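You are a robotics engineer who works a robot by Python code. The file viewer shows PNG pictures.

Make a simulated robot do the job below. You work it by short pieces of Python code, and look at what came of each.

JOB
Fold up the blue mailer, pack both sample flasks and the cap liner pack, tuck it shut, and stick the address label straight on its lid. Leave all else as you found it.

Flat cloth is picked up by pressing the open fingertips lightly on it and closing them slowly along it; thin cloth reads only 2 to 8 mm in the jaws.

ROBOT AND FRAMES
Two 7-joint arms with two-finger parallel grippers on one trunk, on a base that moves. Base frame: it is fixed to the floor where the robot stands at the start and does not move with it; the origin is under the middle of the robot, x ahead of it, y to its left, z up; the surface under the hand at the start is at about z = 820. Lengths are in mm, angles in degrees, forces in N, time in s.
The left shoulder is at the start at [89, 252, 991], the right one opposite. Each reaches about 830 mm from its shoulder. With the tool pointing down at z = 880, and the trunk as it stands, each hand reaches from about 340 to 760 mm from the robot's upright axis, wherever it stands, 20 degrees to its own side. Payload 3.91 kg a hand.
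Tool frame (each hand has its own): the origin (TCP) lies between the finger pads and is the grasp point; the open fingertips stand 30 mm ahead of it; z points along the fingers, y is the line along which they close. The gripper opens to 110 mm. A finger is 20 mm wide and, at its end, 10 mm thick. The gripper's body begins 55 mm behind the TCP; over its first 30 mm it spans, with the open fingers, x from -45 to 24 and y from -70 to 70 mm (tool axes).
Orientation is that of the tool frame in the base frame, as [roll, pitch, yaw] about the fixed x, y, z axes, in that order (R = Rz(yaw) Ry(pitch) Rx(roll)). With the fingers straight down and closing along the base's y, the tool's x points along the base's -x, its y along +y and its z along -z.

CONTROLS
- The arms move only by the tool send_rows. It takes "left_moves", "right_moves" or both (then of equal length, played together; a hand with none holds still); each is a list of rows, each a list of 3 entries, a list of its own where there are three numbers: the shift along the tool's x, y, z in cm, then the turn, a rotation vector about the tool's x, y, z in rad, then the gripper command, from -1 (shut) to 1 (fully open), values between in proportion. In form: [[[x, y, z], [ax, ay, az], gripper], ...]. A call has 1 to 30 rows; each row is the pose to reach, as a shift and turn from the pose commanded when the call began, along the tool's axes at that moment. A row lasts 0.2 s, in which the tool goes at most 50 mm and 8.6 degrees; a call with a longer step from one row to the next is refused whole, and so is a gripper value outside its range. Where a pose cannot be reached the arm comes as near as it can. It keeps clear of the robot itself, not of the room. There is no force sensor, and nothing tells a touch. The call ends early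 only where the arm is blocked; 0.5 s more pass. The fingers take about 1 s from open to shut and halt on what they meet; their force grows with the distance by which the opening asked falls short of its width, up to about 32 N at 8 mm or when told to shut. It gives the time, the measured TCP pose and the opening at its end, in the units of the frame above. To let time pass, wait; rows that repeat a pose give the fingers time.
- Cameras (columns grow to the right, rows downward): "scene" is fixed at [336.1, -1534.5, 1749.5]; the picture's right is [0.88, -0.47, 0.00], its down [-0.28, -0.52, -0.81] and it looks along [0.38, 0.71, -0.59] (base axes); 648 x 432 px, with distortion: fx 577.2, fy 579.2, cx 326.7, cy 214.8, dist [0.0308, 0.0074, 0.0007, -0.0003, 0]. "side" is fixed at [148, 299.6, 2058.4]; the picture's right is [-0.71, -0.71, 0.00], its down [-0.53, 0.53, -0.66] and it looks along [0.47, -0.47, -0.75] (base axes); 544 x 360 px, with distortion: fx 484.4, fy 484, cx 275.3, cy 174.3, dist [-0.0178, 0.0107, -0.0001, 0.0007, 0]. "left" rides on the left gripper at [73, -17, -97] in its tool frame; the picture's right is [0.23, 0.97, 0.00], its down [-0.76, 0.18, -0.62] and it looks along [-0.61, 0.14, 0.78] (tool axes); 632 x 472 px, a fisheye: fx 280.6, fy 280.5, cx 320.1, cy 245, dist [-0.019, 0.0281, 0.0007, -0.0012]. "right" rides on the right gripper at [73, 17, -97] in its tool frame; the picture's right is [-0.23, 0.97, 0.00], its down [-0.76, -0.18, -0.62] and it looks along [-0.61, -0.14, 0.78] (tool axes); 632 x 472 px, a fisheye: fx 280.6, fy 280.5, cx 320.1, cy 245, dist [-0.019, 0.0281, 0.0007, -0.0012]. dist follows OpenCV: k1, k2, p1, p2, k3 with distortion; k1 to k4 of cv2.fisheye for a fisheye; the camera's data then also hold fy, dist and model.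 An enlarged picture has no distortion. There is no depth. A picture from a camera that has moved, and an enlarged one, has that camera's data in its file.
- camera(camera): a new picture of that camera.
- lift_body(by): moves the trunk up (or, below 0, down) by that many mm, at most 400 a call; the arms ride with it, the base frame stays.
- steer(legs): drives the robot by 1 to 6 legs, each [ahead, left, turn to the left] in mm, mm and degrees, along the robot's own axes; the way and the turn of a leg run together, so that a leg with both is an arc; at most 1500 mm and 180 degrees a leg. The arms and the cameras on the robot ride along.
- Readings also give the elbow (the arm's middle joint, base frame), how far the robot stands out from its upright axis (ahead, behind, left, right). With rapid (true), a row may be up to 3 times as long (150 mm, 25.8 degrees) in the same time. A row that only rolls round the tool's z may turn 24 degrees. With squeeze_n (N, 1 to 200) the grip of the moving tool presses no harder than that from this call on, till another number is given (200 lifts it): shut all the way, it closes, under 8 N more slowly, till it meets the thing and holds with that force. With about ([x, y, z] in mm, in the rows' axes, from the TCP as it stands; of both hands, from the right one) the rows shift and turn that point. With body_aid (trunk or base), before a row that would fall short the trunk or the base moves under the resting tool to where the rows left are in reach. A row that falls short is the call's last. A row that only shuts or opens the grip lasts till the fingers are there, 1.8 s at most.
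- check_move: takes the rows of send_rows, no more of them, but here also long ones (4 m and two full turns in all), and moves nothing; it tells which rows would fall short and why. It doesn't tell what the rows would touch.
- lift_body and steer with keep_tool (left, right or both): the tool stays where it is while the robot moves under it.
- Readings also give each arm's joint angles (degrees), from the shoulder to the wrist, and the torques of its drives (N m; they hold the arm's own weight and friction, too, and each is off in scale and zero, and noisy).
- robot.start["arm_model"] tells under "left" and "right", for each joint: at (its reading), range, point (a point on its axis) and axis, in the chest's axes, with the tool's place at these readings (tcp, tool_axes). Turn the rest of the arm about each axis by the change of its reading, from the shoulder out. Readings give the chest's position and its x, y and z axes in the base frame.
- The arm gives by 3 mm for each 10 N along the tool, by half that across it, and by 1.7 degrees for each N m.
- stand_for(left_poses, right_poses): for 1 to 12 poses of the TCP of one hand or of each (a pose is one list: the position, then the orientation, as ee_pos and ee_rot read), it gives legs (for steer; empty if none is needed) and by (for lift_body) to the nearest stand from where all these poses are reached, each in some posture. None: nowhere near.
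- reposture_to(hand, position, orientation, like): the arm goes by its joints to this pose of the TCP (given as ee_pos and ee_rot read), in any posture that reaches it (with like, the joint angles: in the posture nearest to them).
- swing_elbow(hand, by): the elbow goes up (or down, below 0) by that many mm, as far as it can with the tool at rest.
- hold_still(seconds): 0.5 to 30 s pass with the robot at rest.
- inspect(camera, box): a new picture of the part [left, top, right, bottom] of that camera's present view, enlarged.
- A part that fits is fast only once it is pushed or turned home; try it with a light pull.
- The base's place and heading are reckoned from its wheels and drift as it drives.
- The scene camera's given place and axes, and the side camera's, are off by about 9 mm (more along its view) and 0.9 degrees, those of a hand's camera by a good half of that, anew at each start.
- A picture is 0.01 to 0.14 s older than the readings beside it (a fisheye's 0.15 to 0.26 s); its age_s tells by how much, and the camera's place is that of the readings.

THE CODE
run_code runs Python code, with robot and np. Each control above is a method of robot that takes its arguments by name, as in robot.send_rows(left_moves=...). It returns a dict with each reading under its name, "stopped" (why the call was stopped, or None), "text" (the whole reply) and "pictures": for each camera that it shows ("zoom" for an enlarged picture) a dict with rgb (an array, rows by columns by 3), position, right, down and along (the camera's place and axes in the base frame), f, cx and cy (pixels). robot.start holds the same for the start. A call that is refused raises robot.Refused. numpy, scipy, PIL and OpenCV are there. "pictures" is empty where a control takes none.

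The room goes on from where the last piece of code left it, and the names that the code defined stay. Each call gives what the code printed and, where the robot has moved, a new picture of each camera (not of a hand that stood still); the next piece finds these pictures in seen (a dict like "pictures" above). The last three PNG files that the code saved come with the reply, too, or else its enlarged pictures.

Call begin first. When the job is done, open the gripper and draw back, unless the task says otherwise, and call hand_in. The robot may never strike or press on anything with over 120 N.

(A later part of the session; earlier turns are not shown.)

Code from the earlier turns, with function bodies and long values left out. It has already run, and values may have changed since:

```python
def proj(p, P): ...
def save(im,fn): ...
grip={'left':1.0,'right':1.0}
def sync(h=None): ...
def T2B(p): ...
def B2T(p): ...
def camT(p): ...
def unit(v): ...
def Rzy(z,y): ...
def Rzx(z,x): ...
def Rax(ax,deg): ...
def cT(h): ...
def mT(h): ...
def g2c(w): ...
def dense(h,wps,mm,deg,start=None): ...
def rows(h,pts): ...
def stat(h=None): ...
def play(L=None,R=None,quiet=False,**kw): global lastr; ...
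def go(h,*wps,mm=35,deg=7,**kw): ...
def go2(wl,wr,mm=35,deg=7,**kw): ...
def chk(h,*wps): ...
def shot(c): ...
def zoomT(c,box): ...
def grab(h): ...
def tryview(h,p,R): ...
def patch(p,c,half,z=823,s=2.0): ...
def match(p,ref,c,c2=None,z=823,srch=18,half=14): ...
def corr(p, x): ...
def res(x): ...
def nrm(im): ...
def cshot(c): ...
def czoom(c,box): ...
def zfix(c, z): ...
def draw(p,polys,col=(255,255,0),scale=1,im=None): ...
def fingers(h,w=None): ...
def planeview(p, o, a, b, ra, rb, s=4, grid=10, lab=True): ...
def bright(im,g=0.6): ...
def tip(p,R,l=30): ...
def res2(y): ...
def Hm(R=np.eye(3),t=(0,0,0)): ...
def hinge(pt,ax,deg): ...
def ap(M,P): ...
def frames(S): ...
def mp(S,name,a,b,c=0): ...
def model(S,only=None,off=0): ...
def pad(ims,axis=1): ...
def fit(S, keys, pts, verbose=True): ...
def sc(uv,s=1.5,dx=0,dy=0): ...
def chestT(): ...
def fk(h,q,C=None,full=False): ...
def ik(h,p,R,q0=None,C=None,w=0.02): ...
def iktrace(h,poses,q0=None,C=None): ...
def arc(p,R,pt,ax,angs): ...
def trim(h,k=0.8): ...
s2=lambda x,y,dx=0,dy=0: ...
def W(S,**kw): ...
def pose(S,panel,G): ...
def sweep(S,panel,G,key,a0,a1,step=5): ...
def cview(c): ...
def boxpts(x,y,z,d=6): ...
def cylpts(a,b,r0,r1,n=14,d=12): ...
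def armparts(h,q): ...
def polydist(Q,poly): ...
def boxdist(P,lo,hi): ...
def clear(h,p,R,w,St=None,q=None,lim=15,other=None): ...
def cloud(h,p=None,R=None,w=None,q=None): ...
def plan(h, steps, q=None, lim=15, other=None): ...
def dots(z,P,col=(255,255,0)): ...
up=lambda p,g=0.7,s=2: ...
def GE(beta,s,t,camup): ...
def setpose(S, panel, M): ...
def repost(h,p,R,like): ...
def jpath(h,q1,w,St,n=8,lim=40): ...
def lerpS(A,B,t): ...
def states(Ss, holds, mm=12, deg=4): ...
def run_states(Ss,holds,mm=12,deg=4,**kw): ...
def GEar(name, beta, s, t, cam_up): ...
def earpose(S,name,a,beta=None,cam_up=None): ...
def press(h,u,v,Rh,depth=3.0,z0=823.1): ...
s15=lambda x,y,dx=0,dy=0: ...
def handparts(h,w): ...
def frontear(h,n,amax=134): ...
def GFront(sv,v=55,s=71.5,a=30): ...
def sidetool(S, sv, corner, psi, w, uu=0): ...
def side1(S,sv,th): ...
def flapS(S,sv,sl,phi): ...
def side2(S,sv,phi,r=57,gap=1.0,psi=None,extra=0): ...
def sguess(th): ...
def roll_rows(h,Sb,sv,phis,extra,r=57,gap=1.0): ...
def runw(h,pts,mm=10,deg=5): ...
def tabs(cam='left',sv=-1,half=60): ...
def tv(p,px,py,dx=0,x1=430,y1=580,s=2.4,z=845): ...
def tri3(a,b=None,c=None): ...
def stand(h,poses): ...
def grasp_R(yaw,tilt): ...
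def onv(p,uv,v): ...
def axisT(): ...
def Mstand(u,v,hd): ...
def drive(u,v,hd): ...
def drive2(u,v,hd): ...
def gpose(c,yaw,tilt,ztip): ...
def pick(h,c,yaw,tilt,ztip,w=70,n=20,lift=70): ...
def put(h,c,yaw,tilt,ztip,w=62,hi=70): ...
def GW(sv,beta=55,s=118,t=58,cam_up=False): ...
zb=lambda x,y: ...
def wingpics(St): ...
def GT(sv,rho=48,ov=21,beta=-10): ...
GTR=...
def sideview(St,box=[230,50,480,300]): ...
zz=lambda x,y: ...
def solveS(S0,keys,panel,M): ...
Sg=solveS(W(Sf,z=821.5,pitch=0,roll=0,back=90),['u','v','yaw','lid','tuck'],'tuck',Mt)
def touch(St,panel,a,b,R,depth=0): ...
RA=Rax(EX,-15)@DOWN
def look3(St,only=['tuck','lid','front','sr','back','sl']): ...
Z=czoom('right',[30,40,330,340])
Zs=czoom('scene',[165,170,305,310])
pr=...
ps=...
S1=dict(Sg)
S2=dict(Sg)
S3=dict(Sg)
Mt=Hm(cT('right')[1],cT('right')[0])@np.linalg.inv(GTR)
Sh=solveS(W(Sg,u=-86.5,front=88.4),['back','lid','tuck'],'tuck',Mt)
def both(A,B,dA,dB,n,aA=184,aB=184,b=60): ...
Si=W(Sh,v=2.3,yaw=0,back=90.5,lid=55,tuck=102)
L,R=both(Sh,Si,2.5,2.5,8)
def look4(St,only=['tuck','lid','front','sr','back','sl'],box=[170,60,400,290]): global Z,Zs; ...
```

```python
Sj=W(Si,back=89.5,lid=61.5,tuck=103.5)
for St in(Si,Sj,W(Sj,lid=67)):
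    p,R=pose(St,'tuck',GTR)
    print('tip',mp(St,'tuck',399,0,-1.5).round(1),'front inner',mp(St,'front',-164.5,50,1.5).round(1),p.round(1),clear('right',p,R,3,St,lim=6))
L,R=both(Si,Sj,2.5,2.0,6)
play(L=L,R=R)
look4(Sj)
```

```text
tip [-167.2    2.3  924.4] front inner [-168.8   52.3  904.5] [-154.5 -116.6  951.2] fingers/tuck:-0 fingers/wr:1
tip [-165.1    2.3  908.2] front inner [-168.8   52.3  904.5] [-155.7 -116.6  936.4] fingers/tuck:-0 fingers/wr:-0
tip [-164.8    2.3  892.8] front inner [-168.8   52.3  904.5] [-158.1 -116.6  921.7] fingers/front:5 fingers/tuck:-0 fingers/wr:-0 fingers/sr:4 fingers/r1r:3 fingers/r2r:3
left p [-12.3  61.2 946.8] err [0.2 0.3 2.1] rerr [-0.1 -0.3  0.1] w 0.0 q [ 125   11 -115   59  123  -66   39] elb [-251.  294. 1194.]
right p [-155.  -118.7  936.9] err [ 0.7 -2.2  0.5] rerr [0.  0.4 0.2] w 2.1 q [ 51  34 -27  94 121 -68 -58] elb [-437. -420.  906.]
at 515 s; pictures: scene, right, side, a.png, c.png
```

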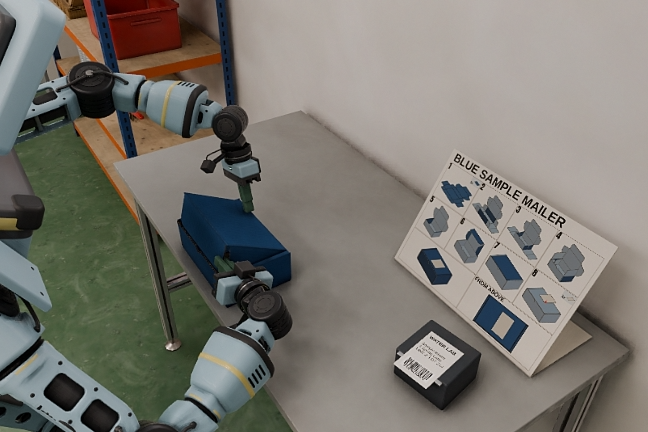

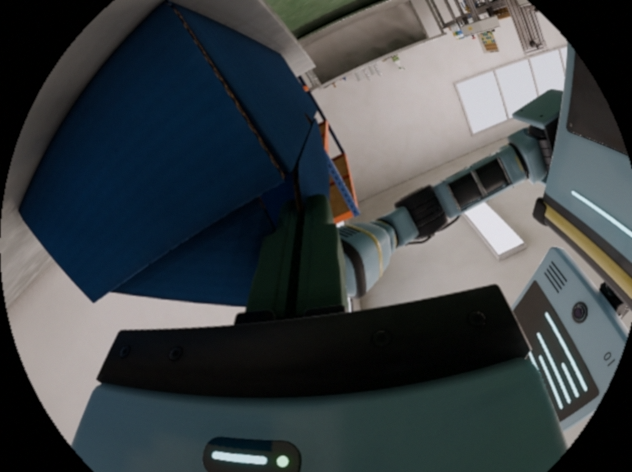

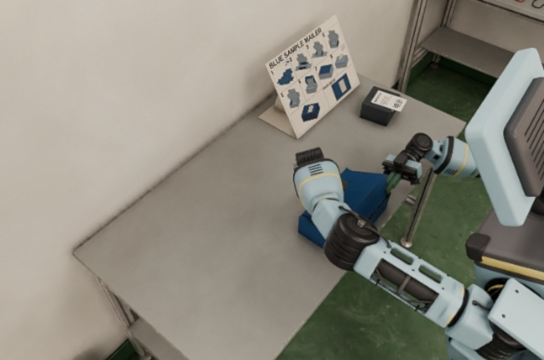

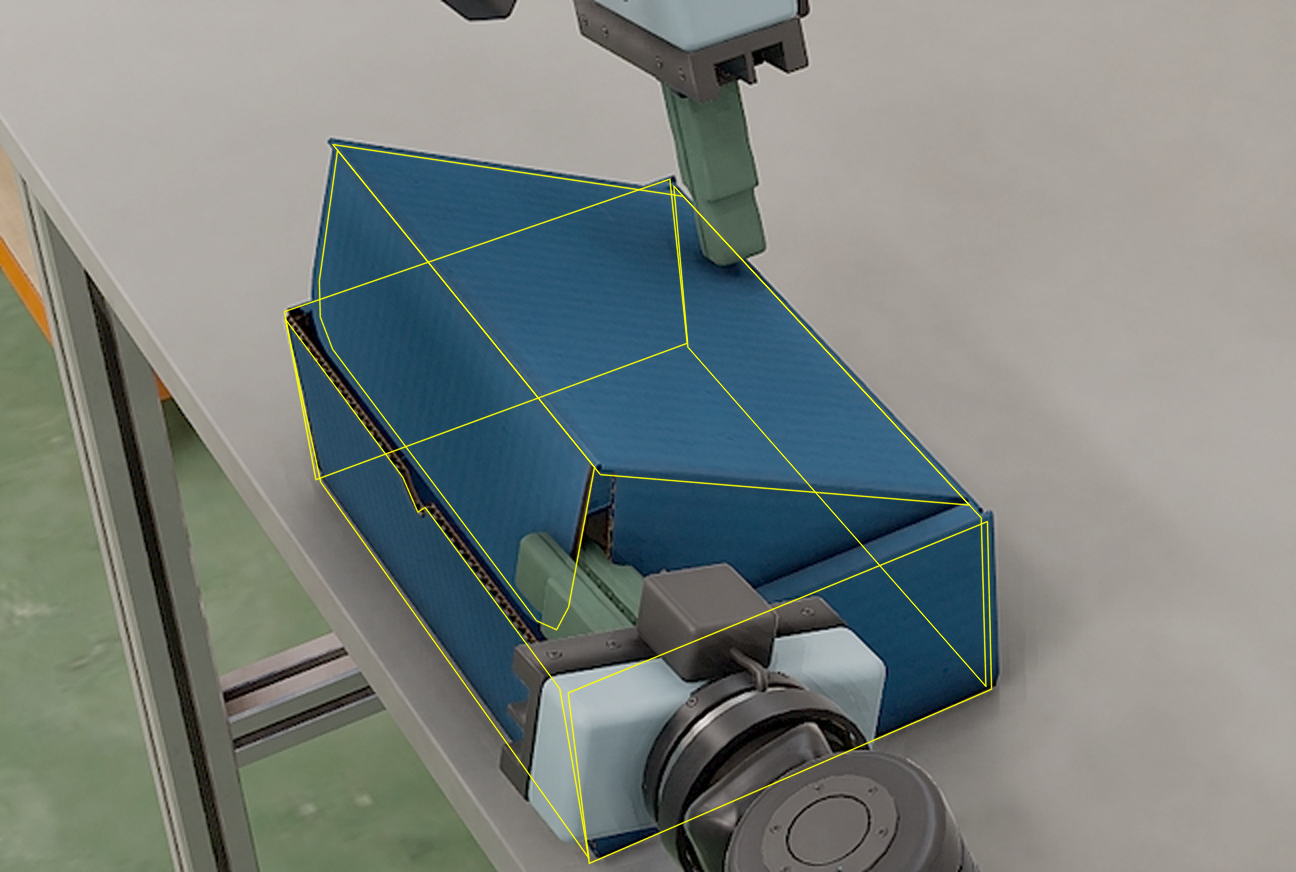

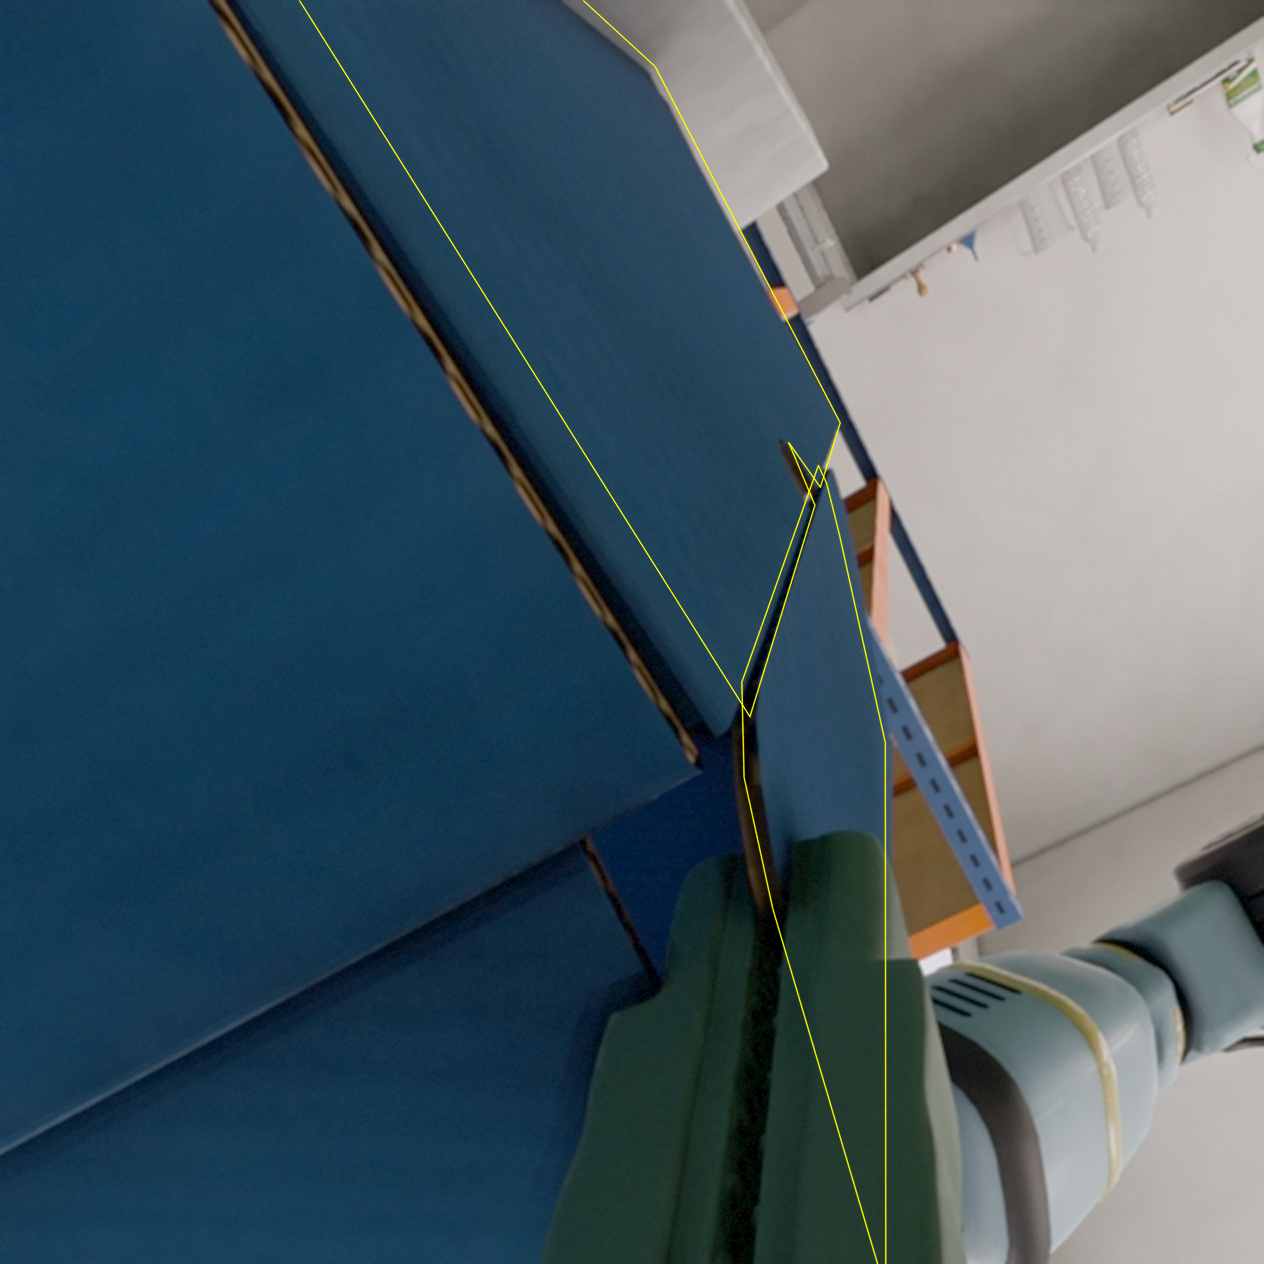

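```python
Zs=czoom('scene',[190,215,250,285]); Z=czoom('right',[260,90,350,200]); Zd=czoom('side',[365,165,410,235])
print(Zs['position'].round(),Z['position'].round(),Zd['position'].round())
save(up(Zs,.5,2),'a.png'); save(up(Z,.5,2),'c.png'); save(up(Zd,.5,2),'b.png')
```

```text
[-488. -991. 1754.] [-195. -222.  882.] [-493.  845. 2067.]
at 515 s; pictures: a.png, c.png, b.png
```

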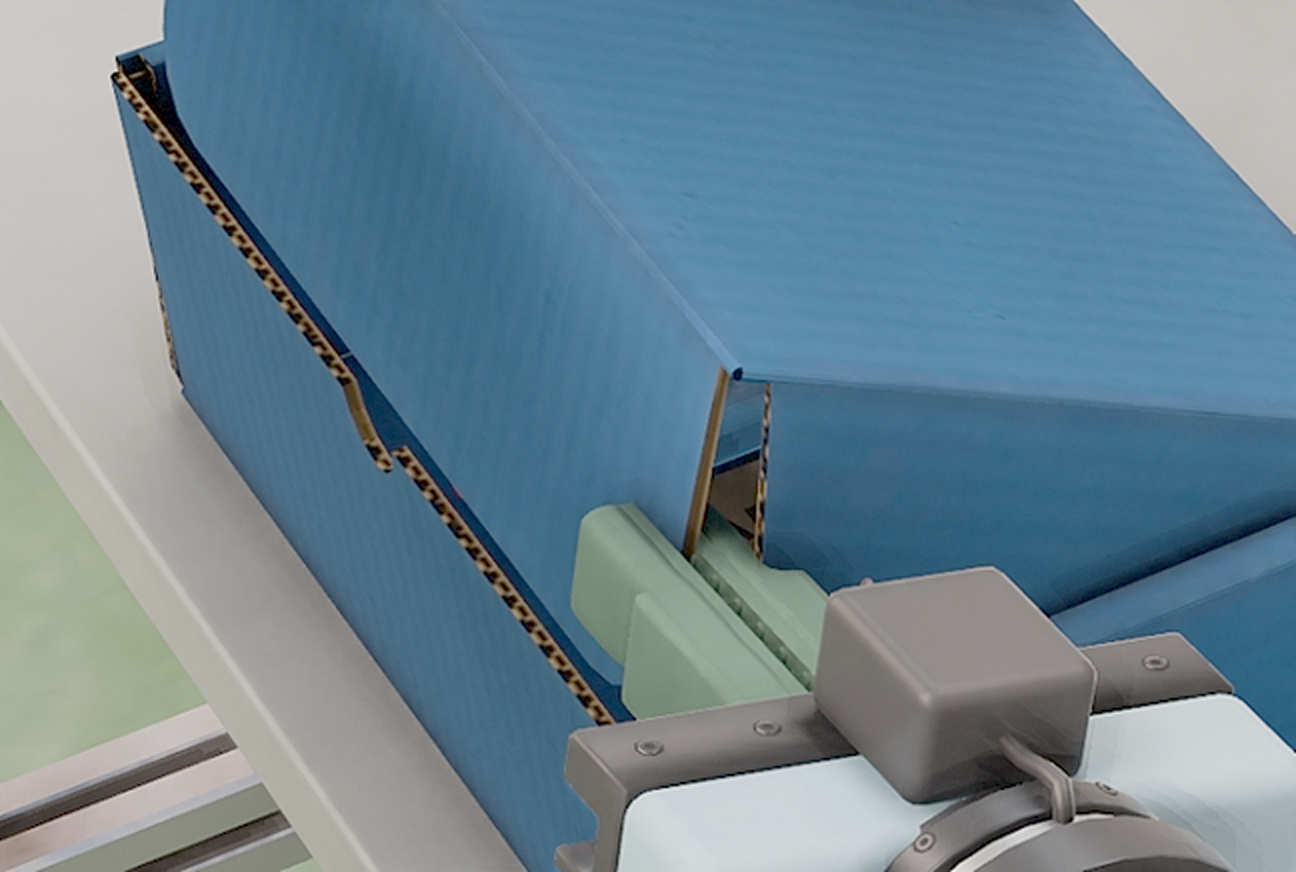

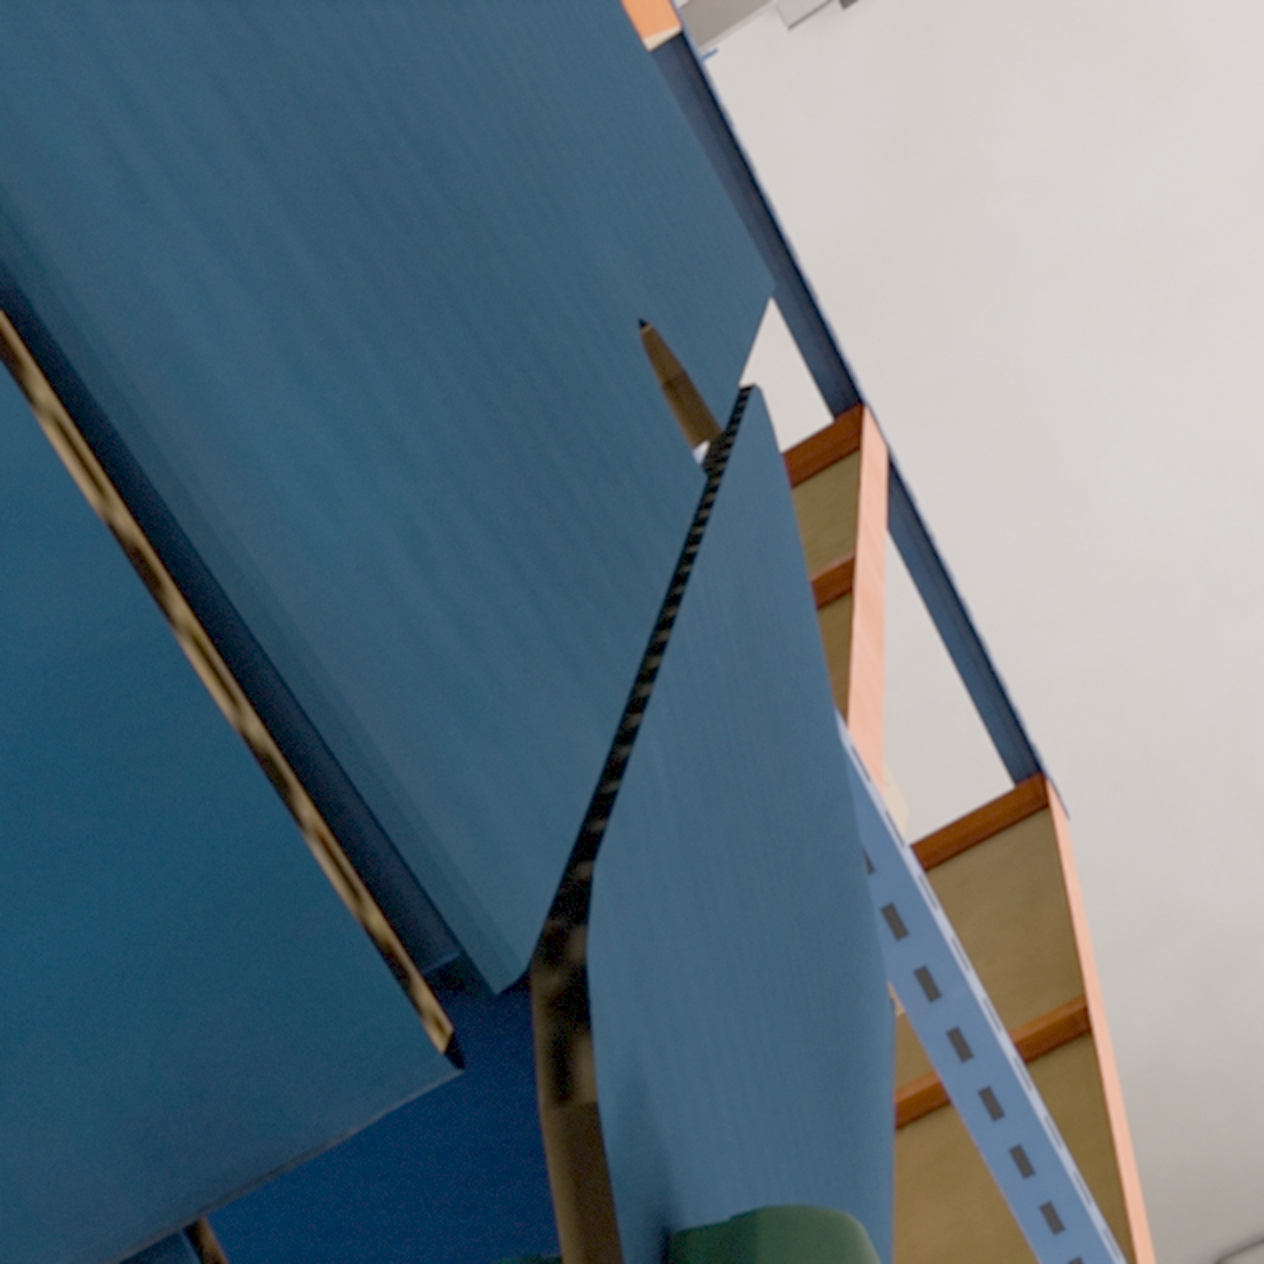

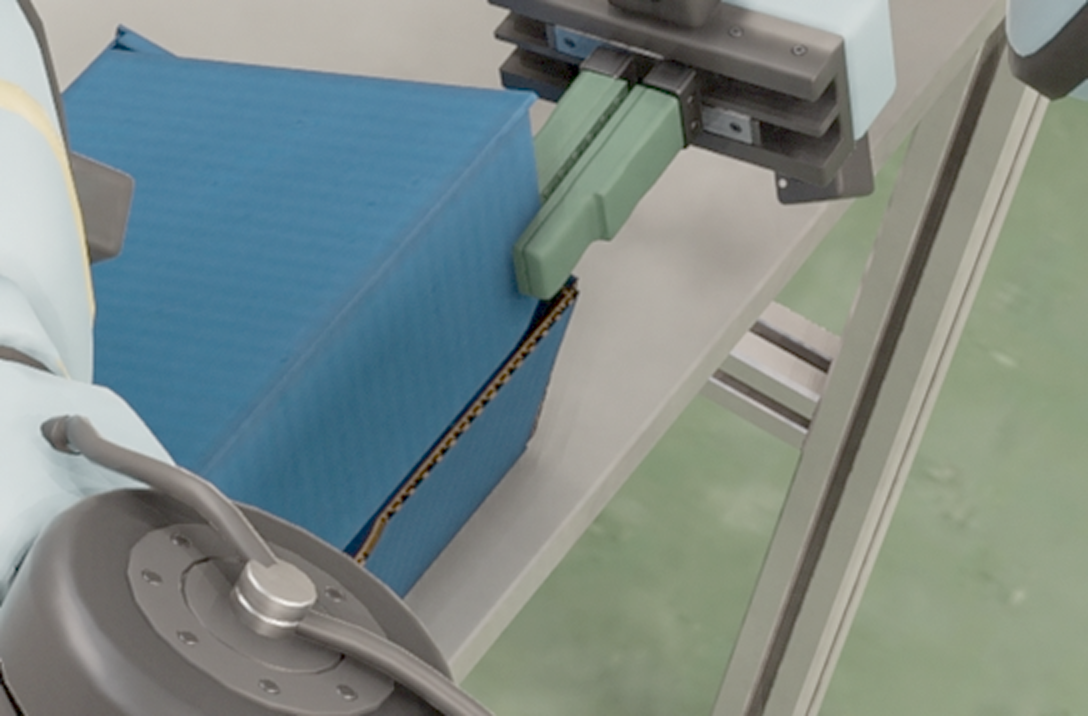

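```python
Mt=Hm(cT('right')[1],cT('right')[0])@np.linalg.inv(GTR)
Sk=solveS(W(Sj,u=-84),['back','lid','tuck'],'tuck',Mt)
Sl=W(Sk,tuck=Sk['tuck']+2.2)
print(mp(Sk,'tuck',399,0,-1.5).round(1),mp(Sl,'tuck',399,0,-1.5).round(1))
L,R=both(Sk,Sl,2.0,2.5,3)
play(L=L,R=R)
def look5():
    global Zs,Z,Zd
    Zs=czoom('scene',[190,215,250,285]); Z=czoom('right',[260,90,350,200]); Zd=czoom('side',[365,165,410,235])
    save(up(Zs,.5,2),'a.png'); save(up(Z,.5,1.3),'c.png'); save(up(Zd,.5,1.5),'b.png')
look5()
```

```text
{'back': np.float64(91.2), 'lid': np.float64(59.8), 'tuck': np.float64(103.5)} [ 0. -0. -0. -0.  0.  0.]
[-165.1    2.3  908.2] [-162.3    2.3  907.5]
left p [-12.2  61.4 946.5] err [0.6 0.5 2.3] rerr [-0.1 -0.3  0.1] w 0.0 q [ 125   11 -115   59  123  -66   39] elb [-252.  293. 1196.]
right p [-155.  -119.   935.6] err [-1.  -2.5 -0.3] rerr [-0.1  0.9  0.2] w 2.1 q [ 51  33 -27  94 120 -68 -60] elb [-432. -419.  907.]
at 516 s; pictures: scene, side, a.png, c.png, b.png
```

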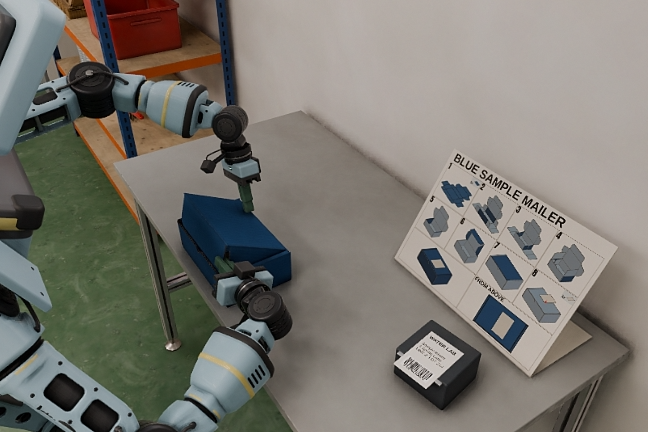

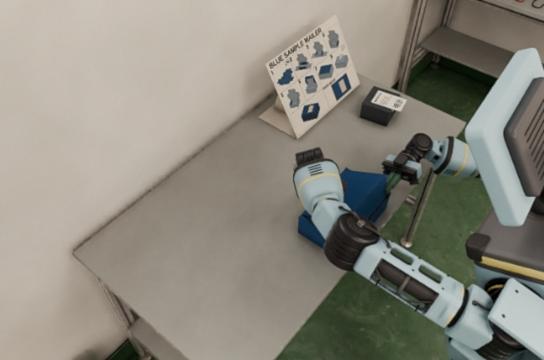

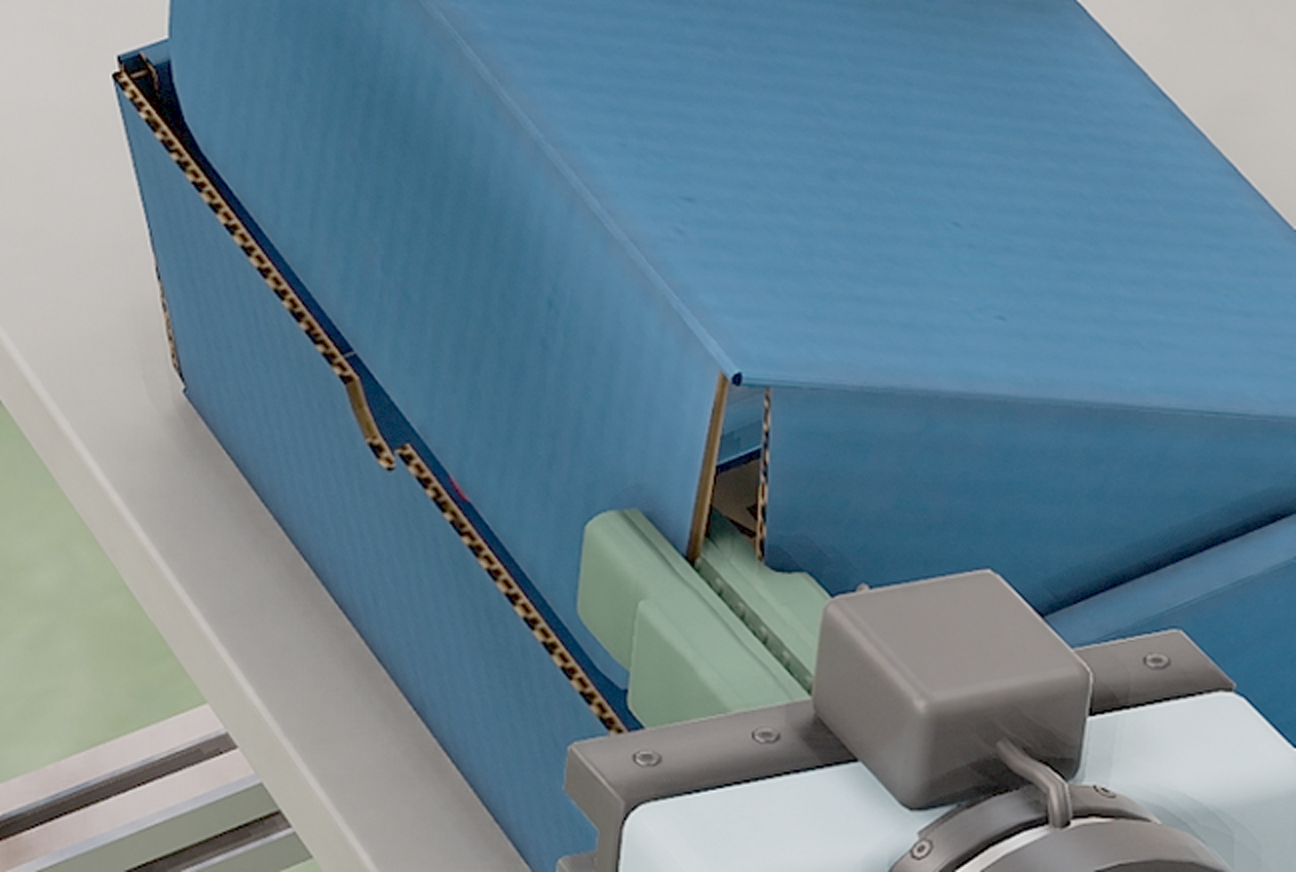

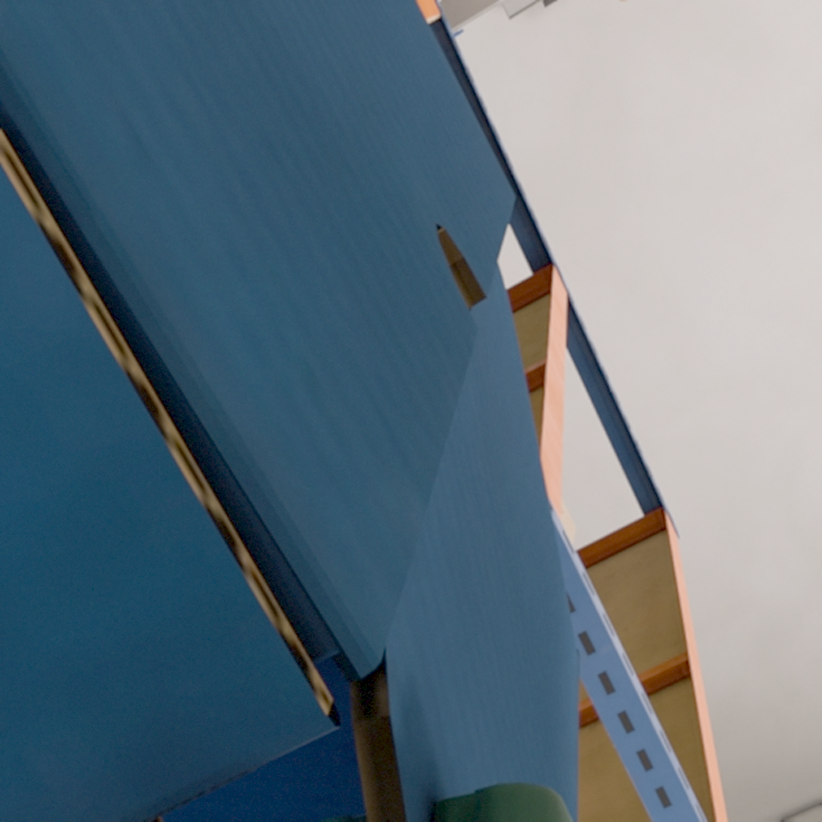

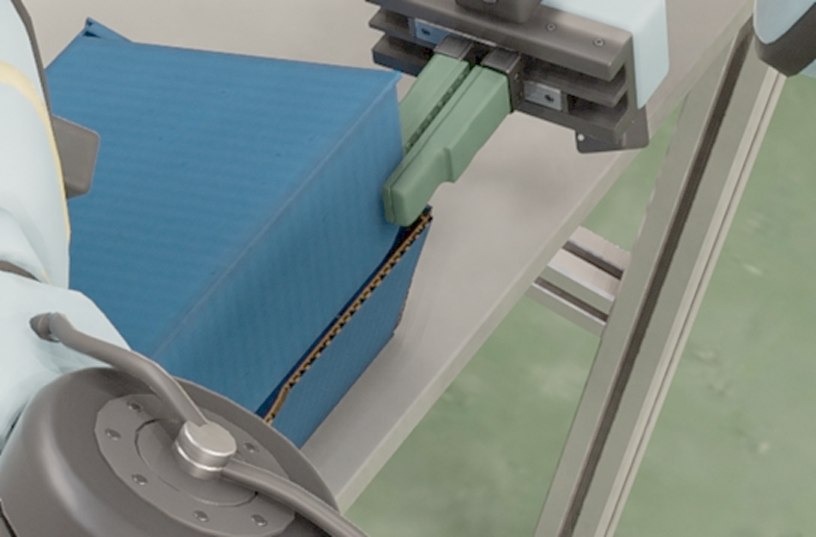

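```python
Sm=W(Sl,lid=Sl['lid']+3.2)
L,R=both(Sl,Sm,2.5,2.5,5)
play(L=L,R=R)
look5()
```

```text
left p [-12.5  62.5 945.2] err [0.8 1.6 2. ] rerr [-0.1 -0.3  0.1] w 0.0 q [ 125   11 -115   59  123  -65   39] elb [-252.  293. 1196.]
right p [-156.2 -119.3  927.9] err [-0.6 -2.7  0.4] rerr [-0.1  0.8  0.1] w 1.6 q [ 50  33 -26  94 120 -68 -64] elb [-436. -417.  904.]
at 517 s; pictures: scene, right, side, a.png, c.png, b.png
```

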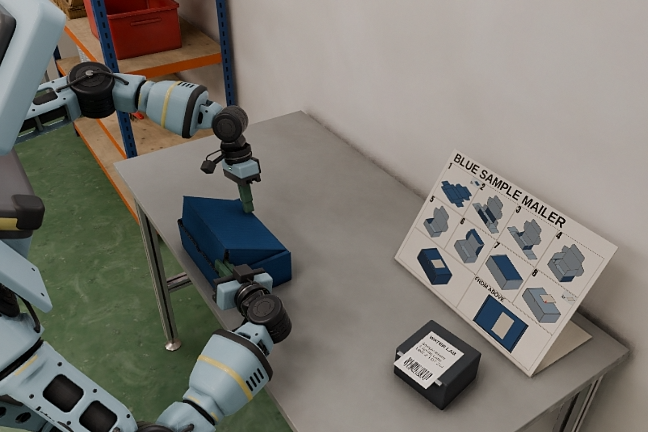

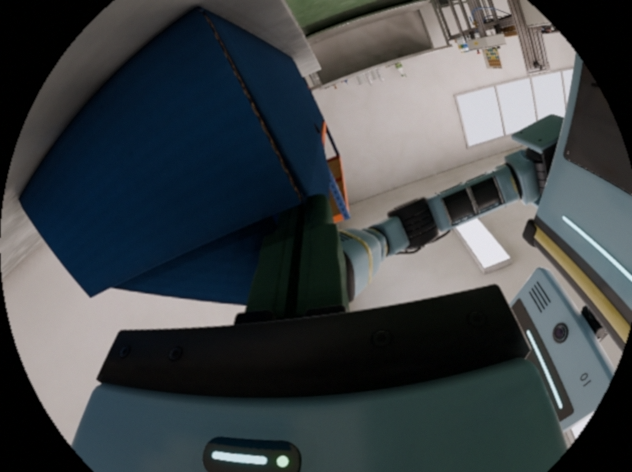

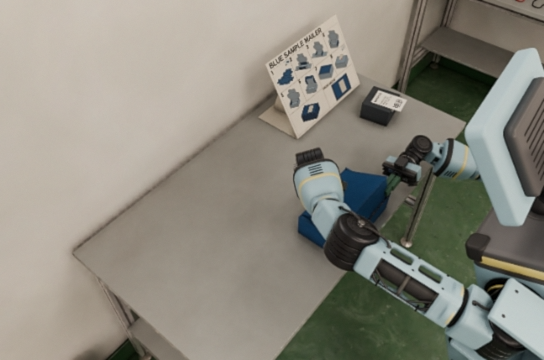

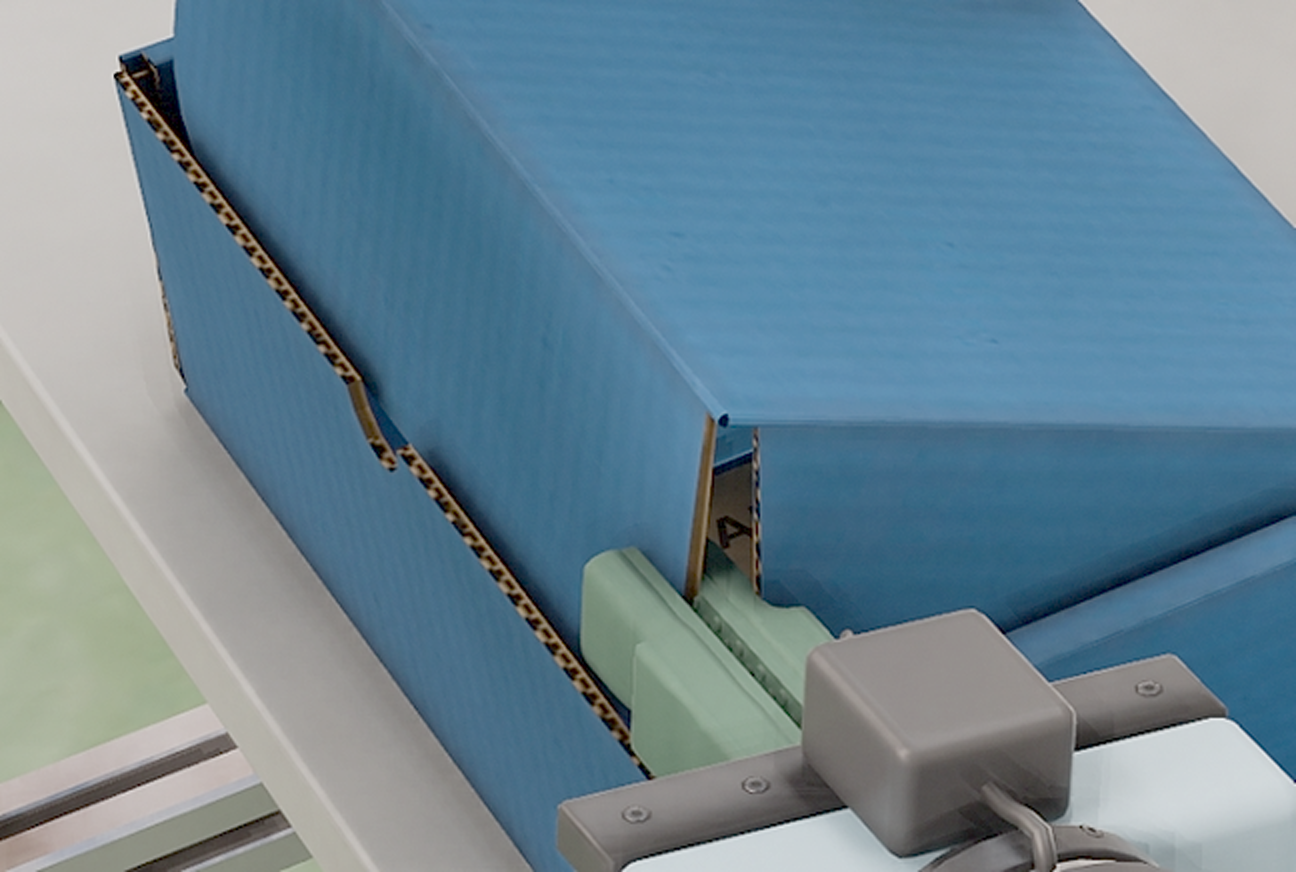

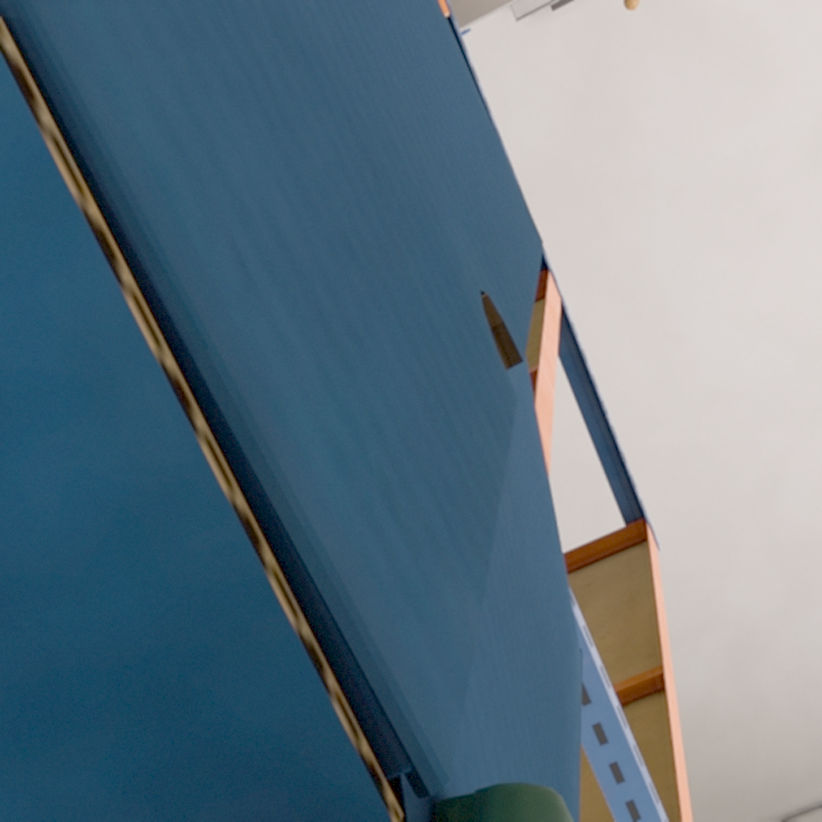

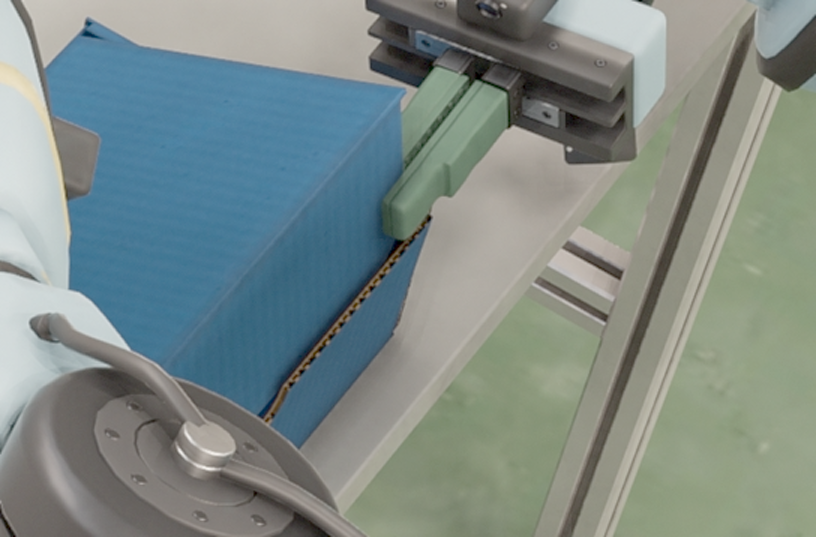

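```python
Sn=W(Sm,lid=Sm['lid']+3.0,tuck=104.3)
p,R=pose(Sn,'tuck',GTR); print(p.round(1),mp(Sn,'tuck',399,0).round(1),clear('right',p,R,3,Sn,lim=8))
L,R=both(Sm,Sn,2.5,2.5,5)
play(L=L,R=R)
pts=[touch(Sn,'lid',186,60,RA,-6),touch(Sn,'lid',280,40,RA,-6),touch(Sn,'lid',280,40,RA,0)]
plan('left',[(p,R,0,Sn) for p,R in pts],other=cloud('right'))
look5()
```

```text
[-157.7 -116.6  919.7] [-162.1    2.3  890.4] fingers/front:3 fingers/tuck:-0 fingers/fr:5 fingers/wr:-1 fingers/sr:2 fingers/r1r:1 fingers/r2r:1
left p [-13.9  61.2 944.8] err [-0.3  0.3  2.6] rerr [-0.2 -0.3  0.1] w 0.0 q [ 125   11 -115   59  123  -65   39] elb [-252.  294. 1192.]
right p [-158.1 -119.   920. ] err [-0.3 -2.4  0.3] rerr [ 0.   0.5 -0. ] w 1.7 q [ 49  32 -26  94 119 -68 -67] elb [-440. -415.  899.]
[-12  61 951] q [ 125   11 -115   58  123  -66   39]  fingers/back:14 fingers/lid:6
[-99  41 987] q [ 136   18 -117   85  120  -60   56]  fingers/lid:6
[-101   41  982] q [ 135   18 -117   86  120  -59   57]  fingers/lid:-0
at 518 s; pictures: scene, right, side, a.png, c.png, b.png
```

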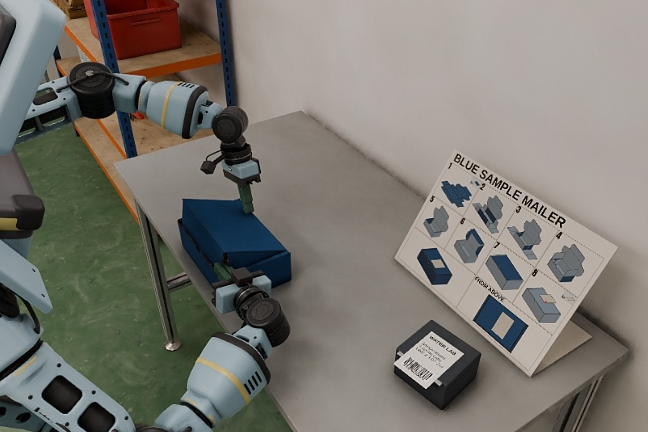

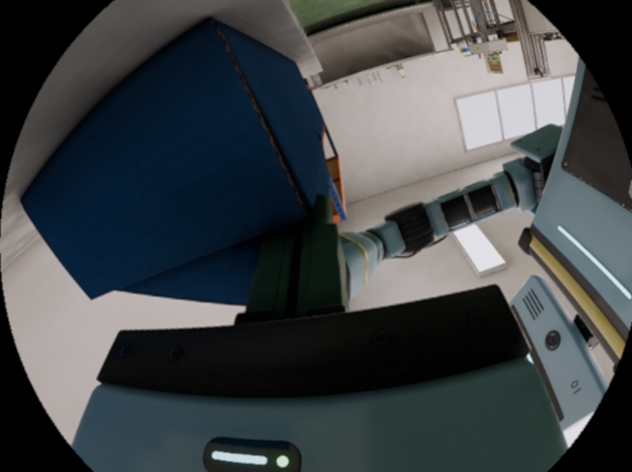

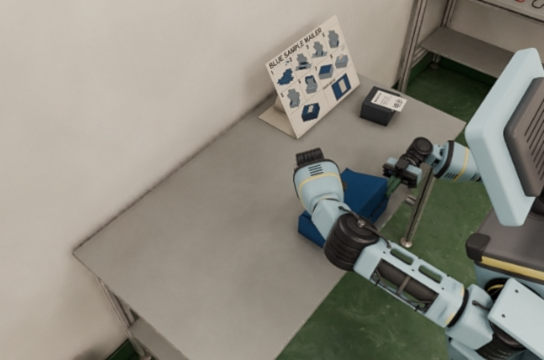

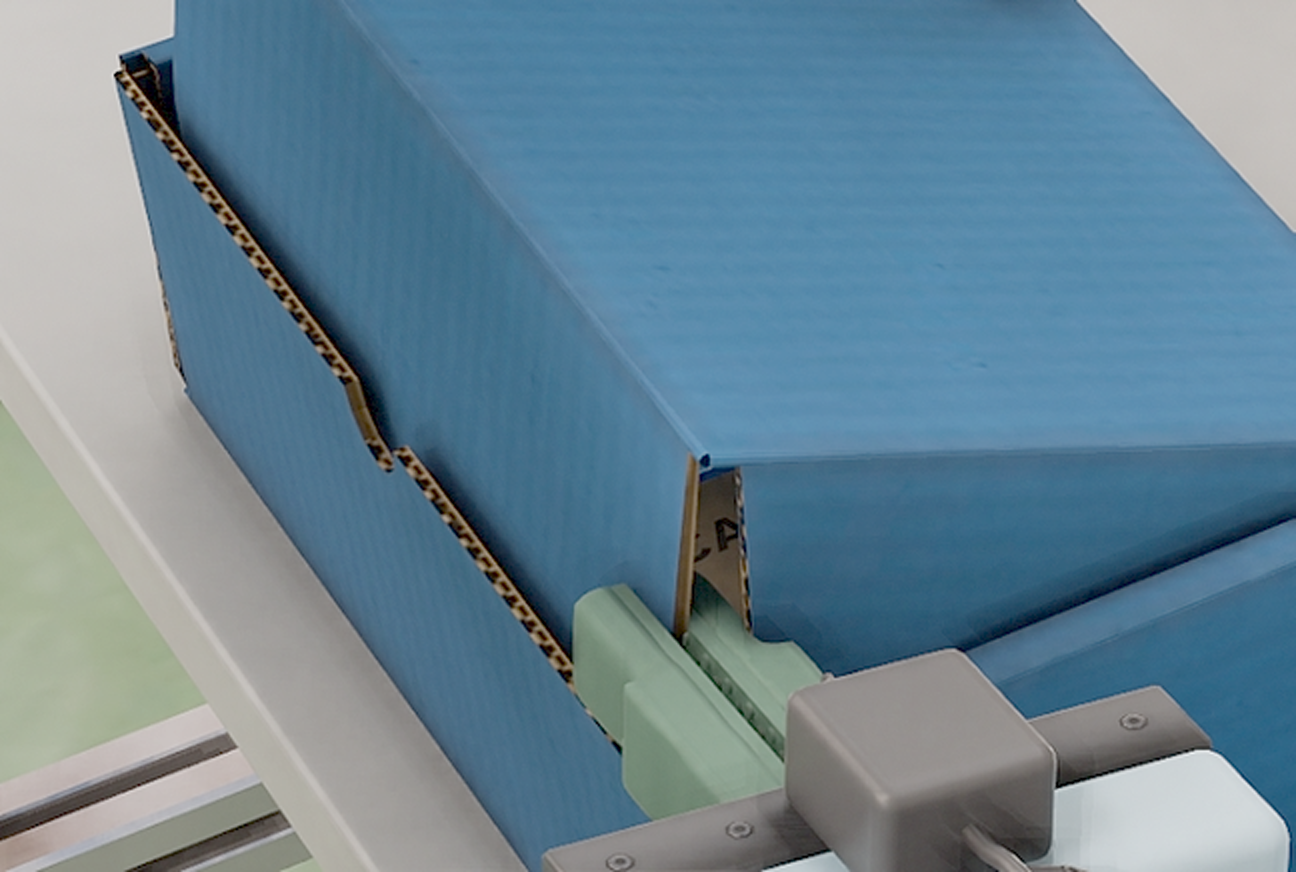

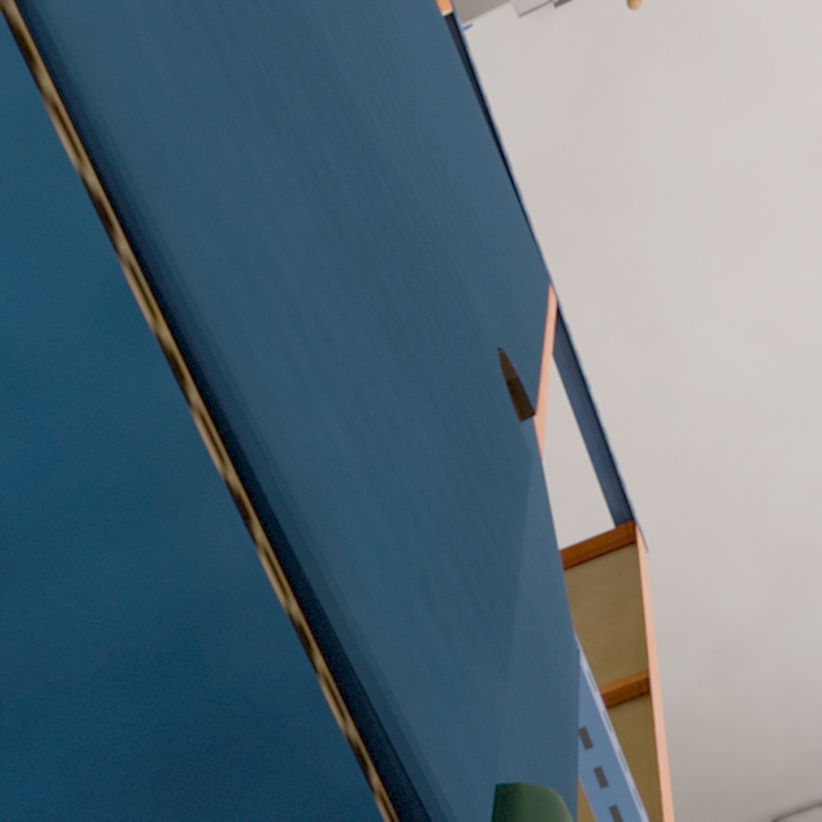

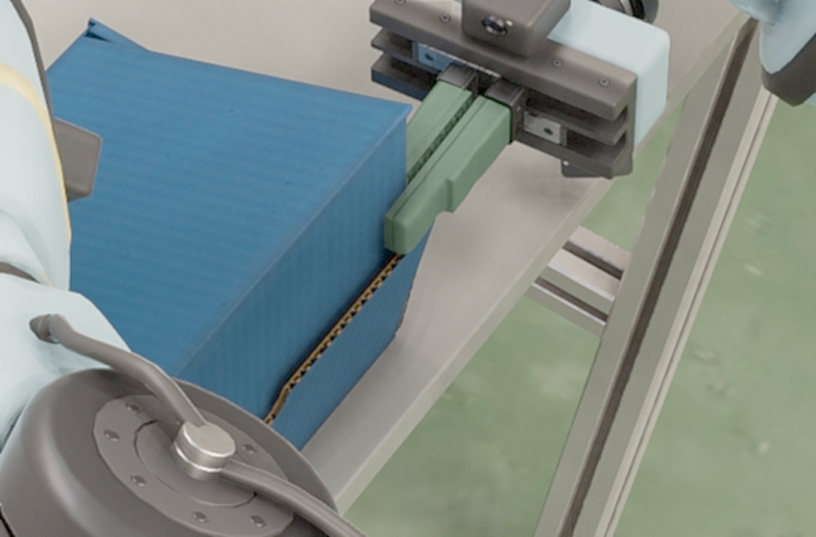

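```python
go('left',*pts,mm=15)
p,R=cT('right'); n=frames(Sn)['tuck'][:3,2]; print(n.round(2))
p1=p-3.0*n
go('right',(p-1.5*n,R,9),(p1,R,9),(p1,R,9),(p1,R,9))
look5()
```

```text
left p [-101.4   41.1  982. ] err [-0.3  0.3  0.2] rerr [-0.2 -0.3  0.1] w 0.0 q [ 134   19 -115   87  118  -60   58] elb [-272.  337. 1242.]
[ 1.   0.  -0.1]
right p [-160.8 -118.7  921.2] err [-0.2 -2.2  1. ] rerr [-0.2  0.1 -0.3] w 10.1 q [ 48  33 -26  95 118 -67 -66] elb [-444. -414.  899.]
at 521 s; pictures: scene, right, left, side, a.png, c.png, b.png
```

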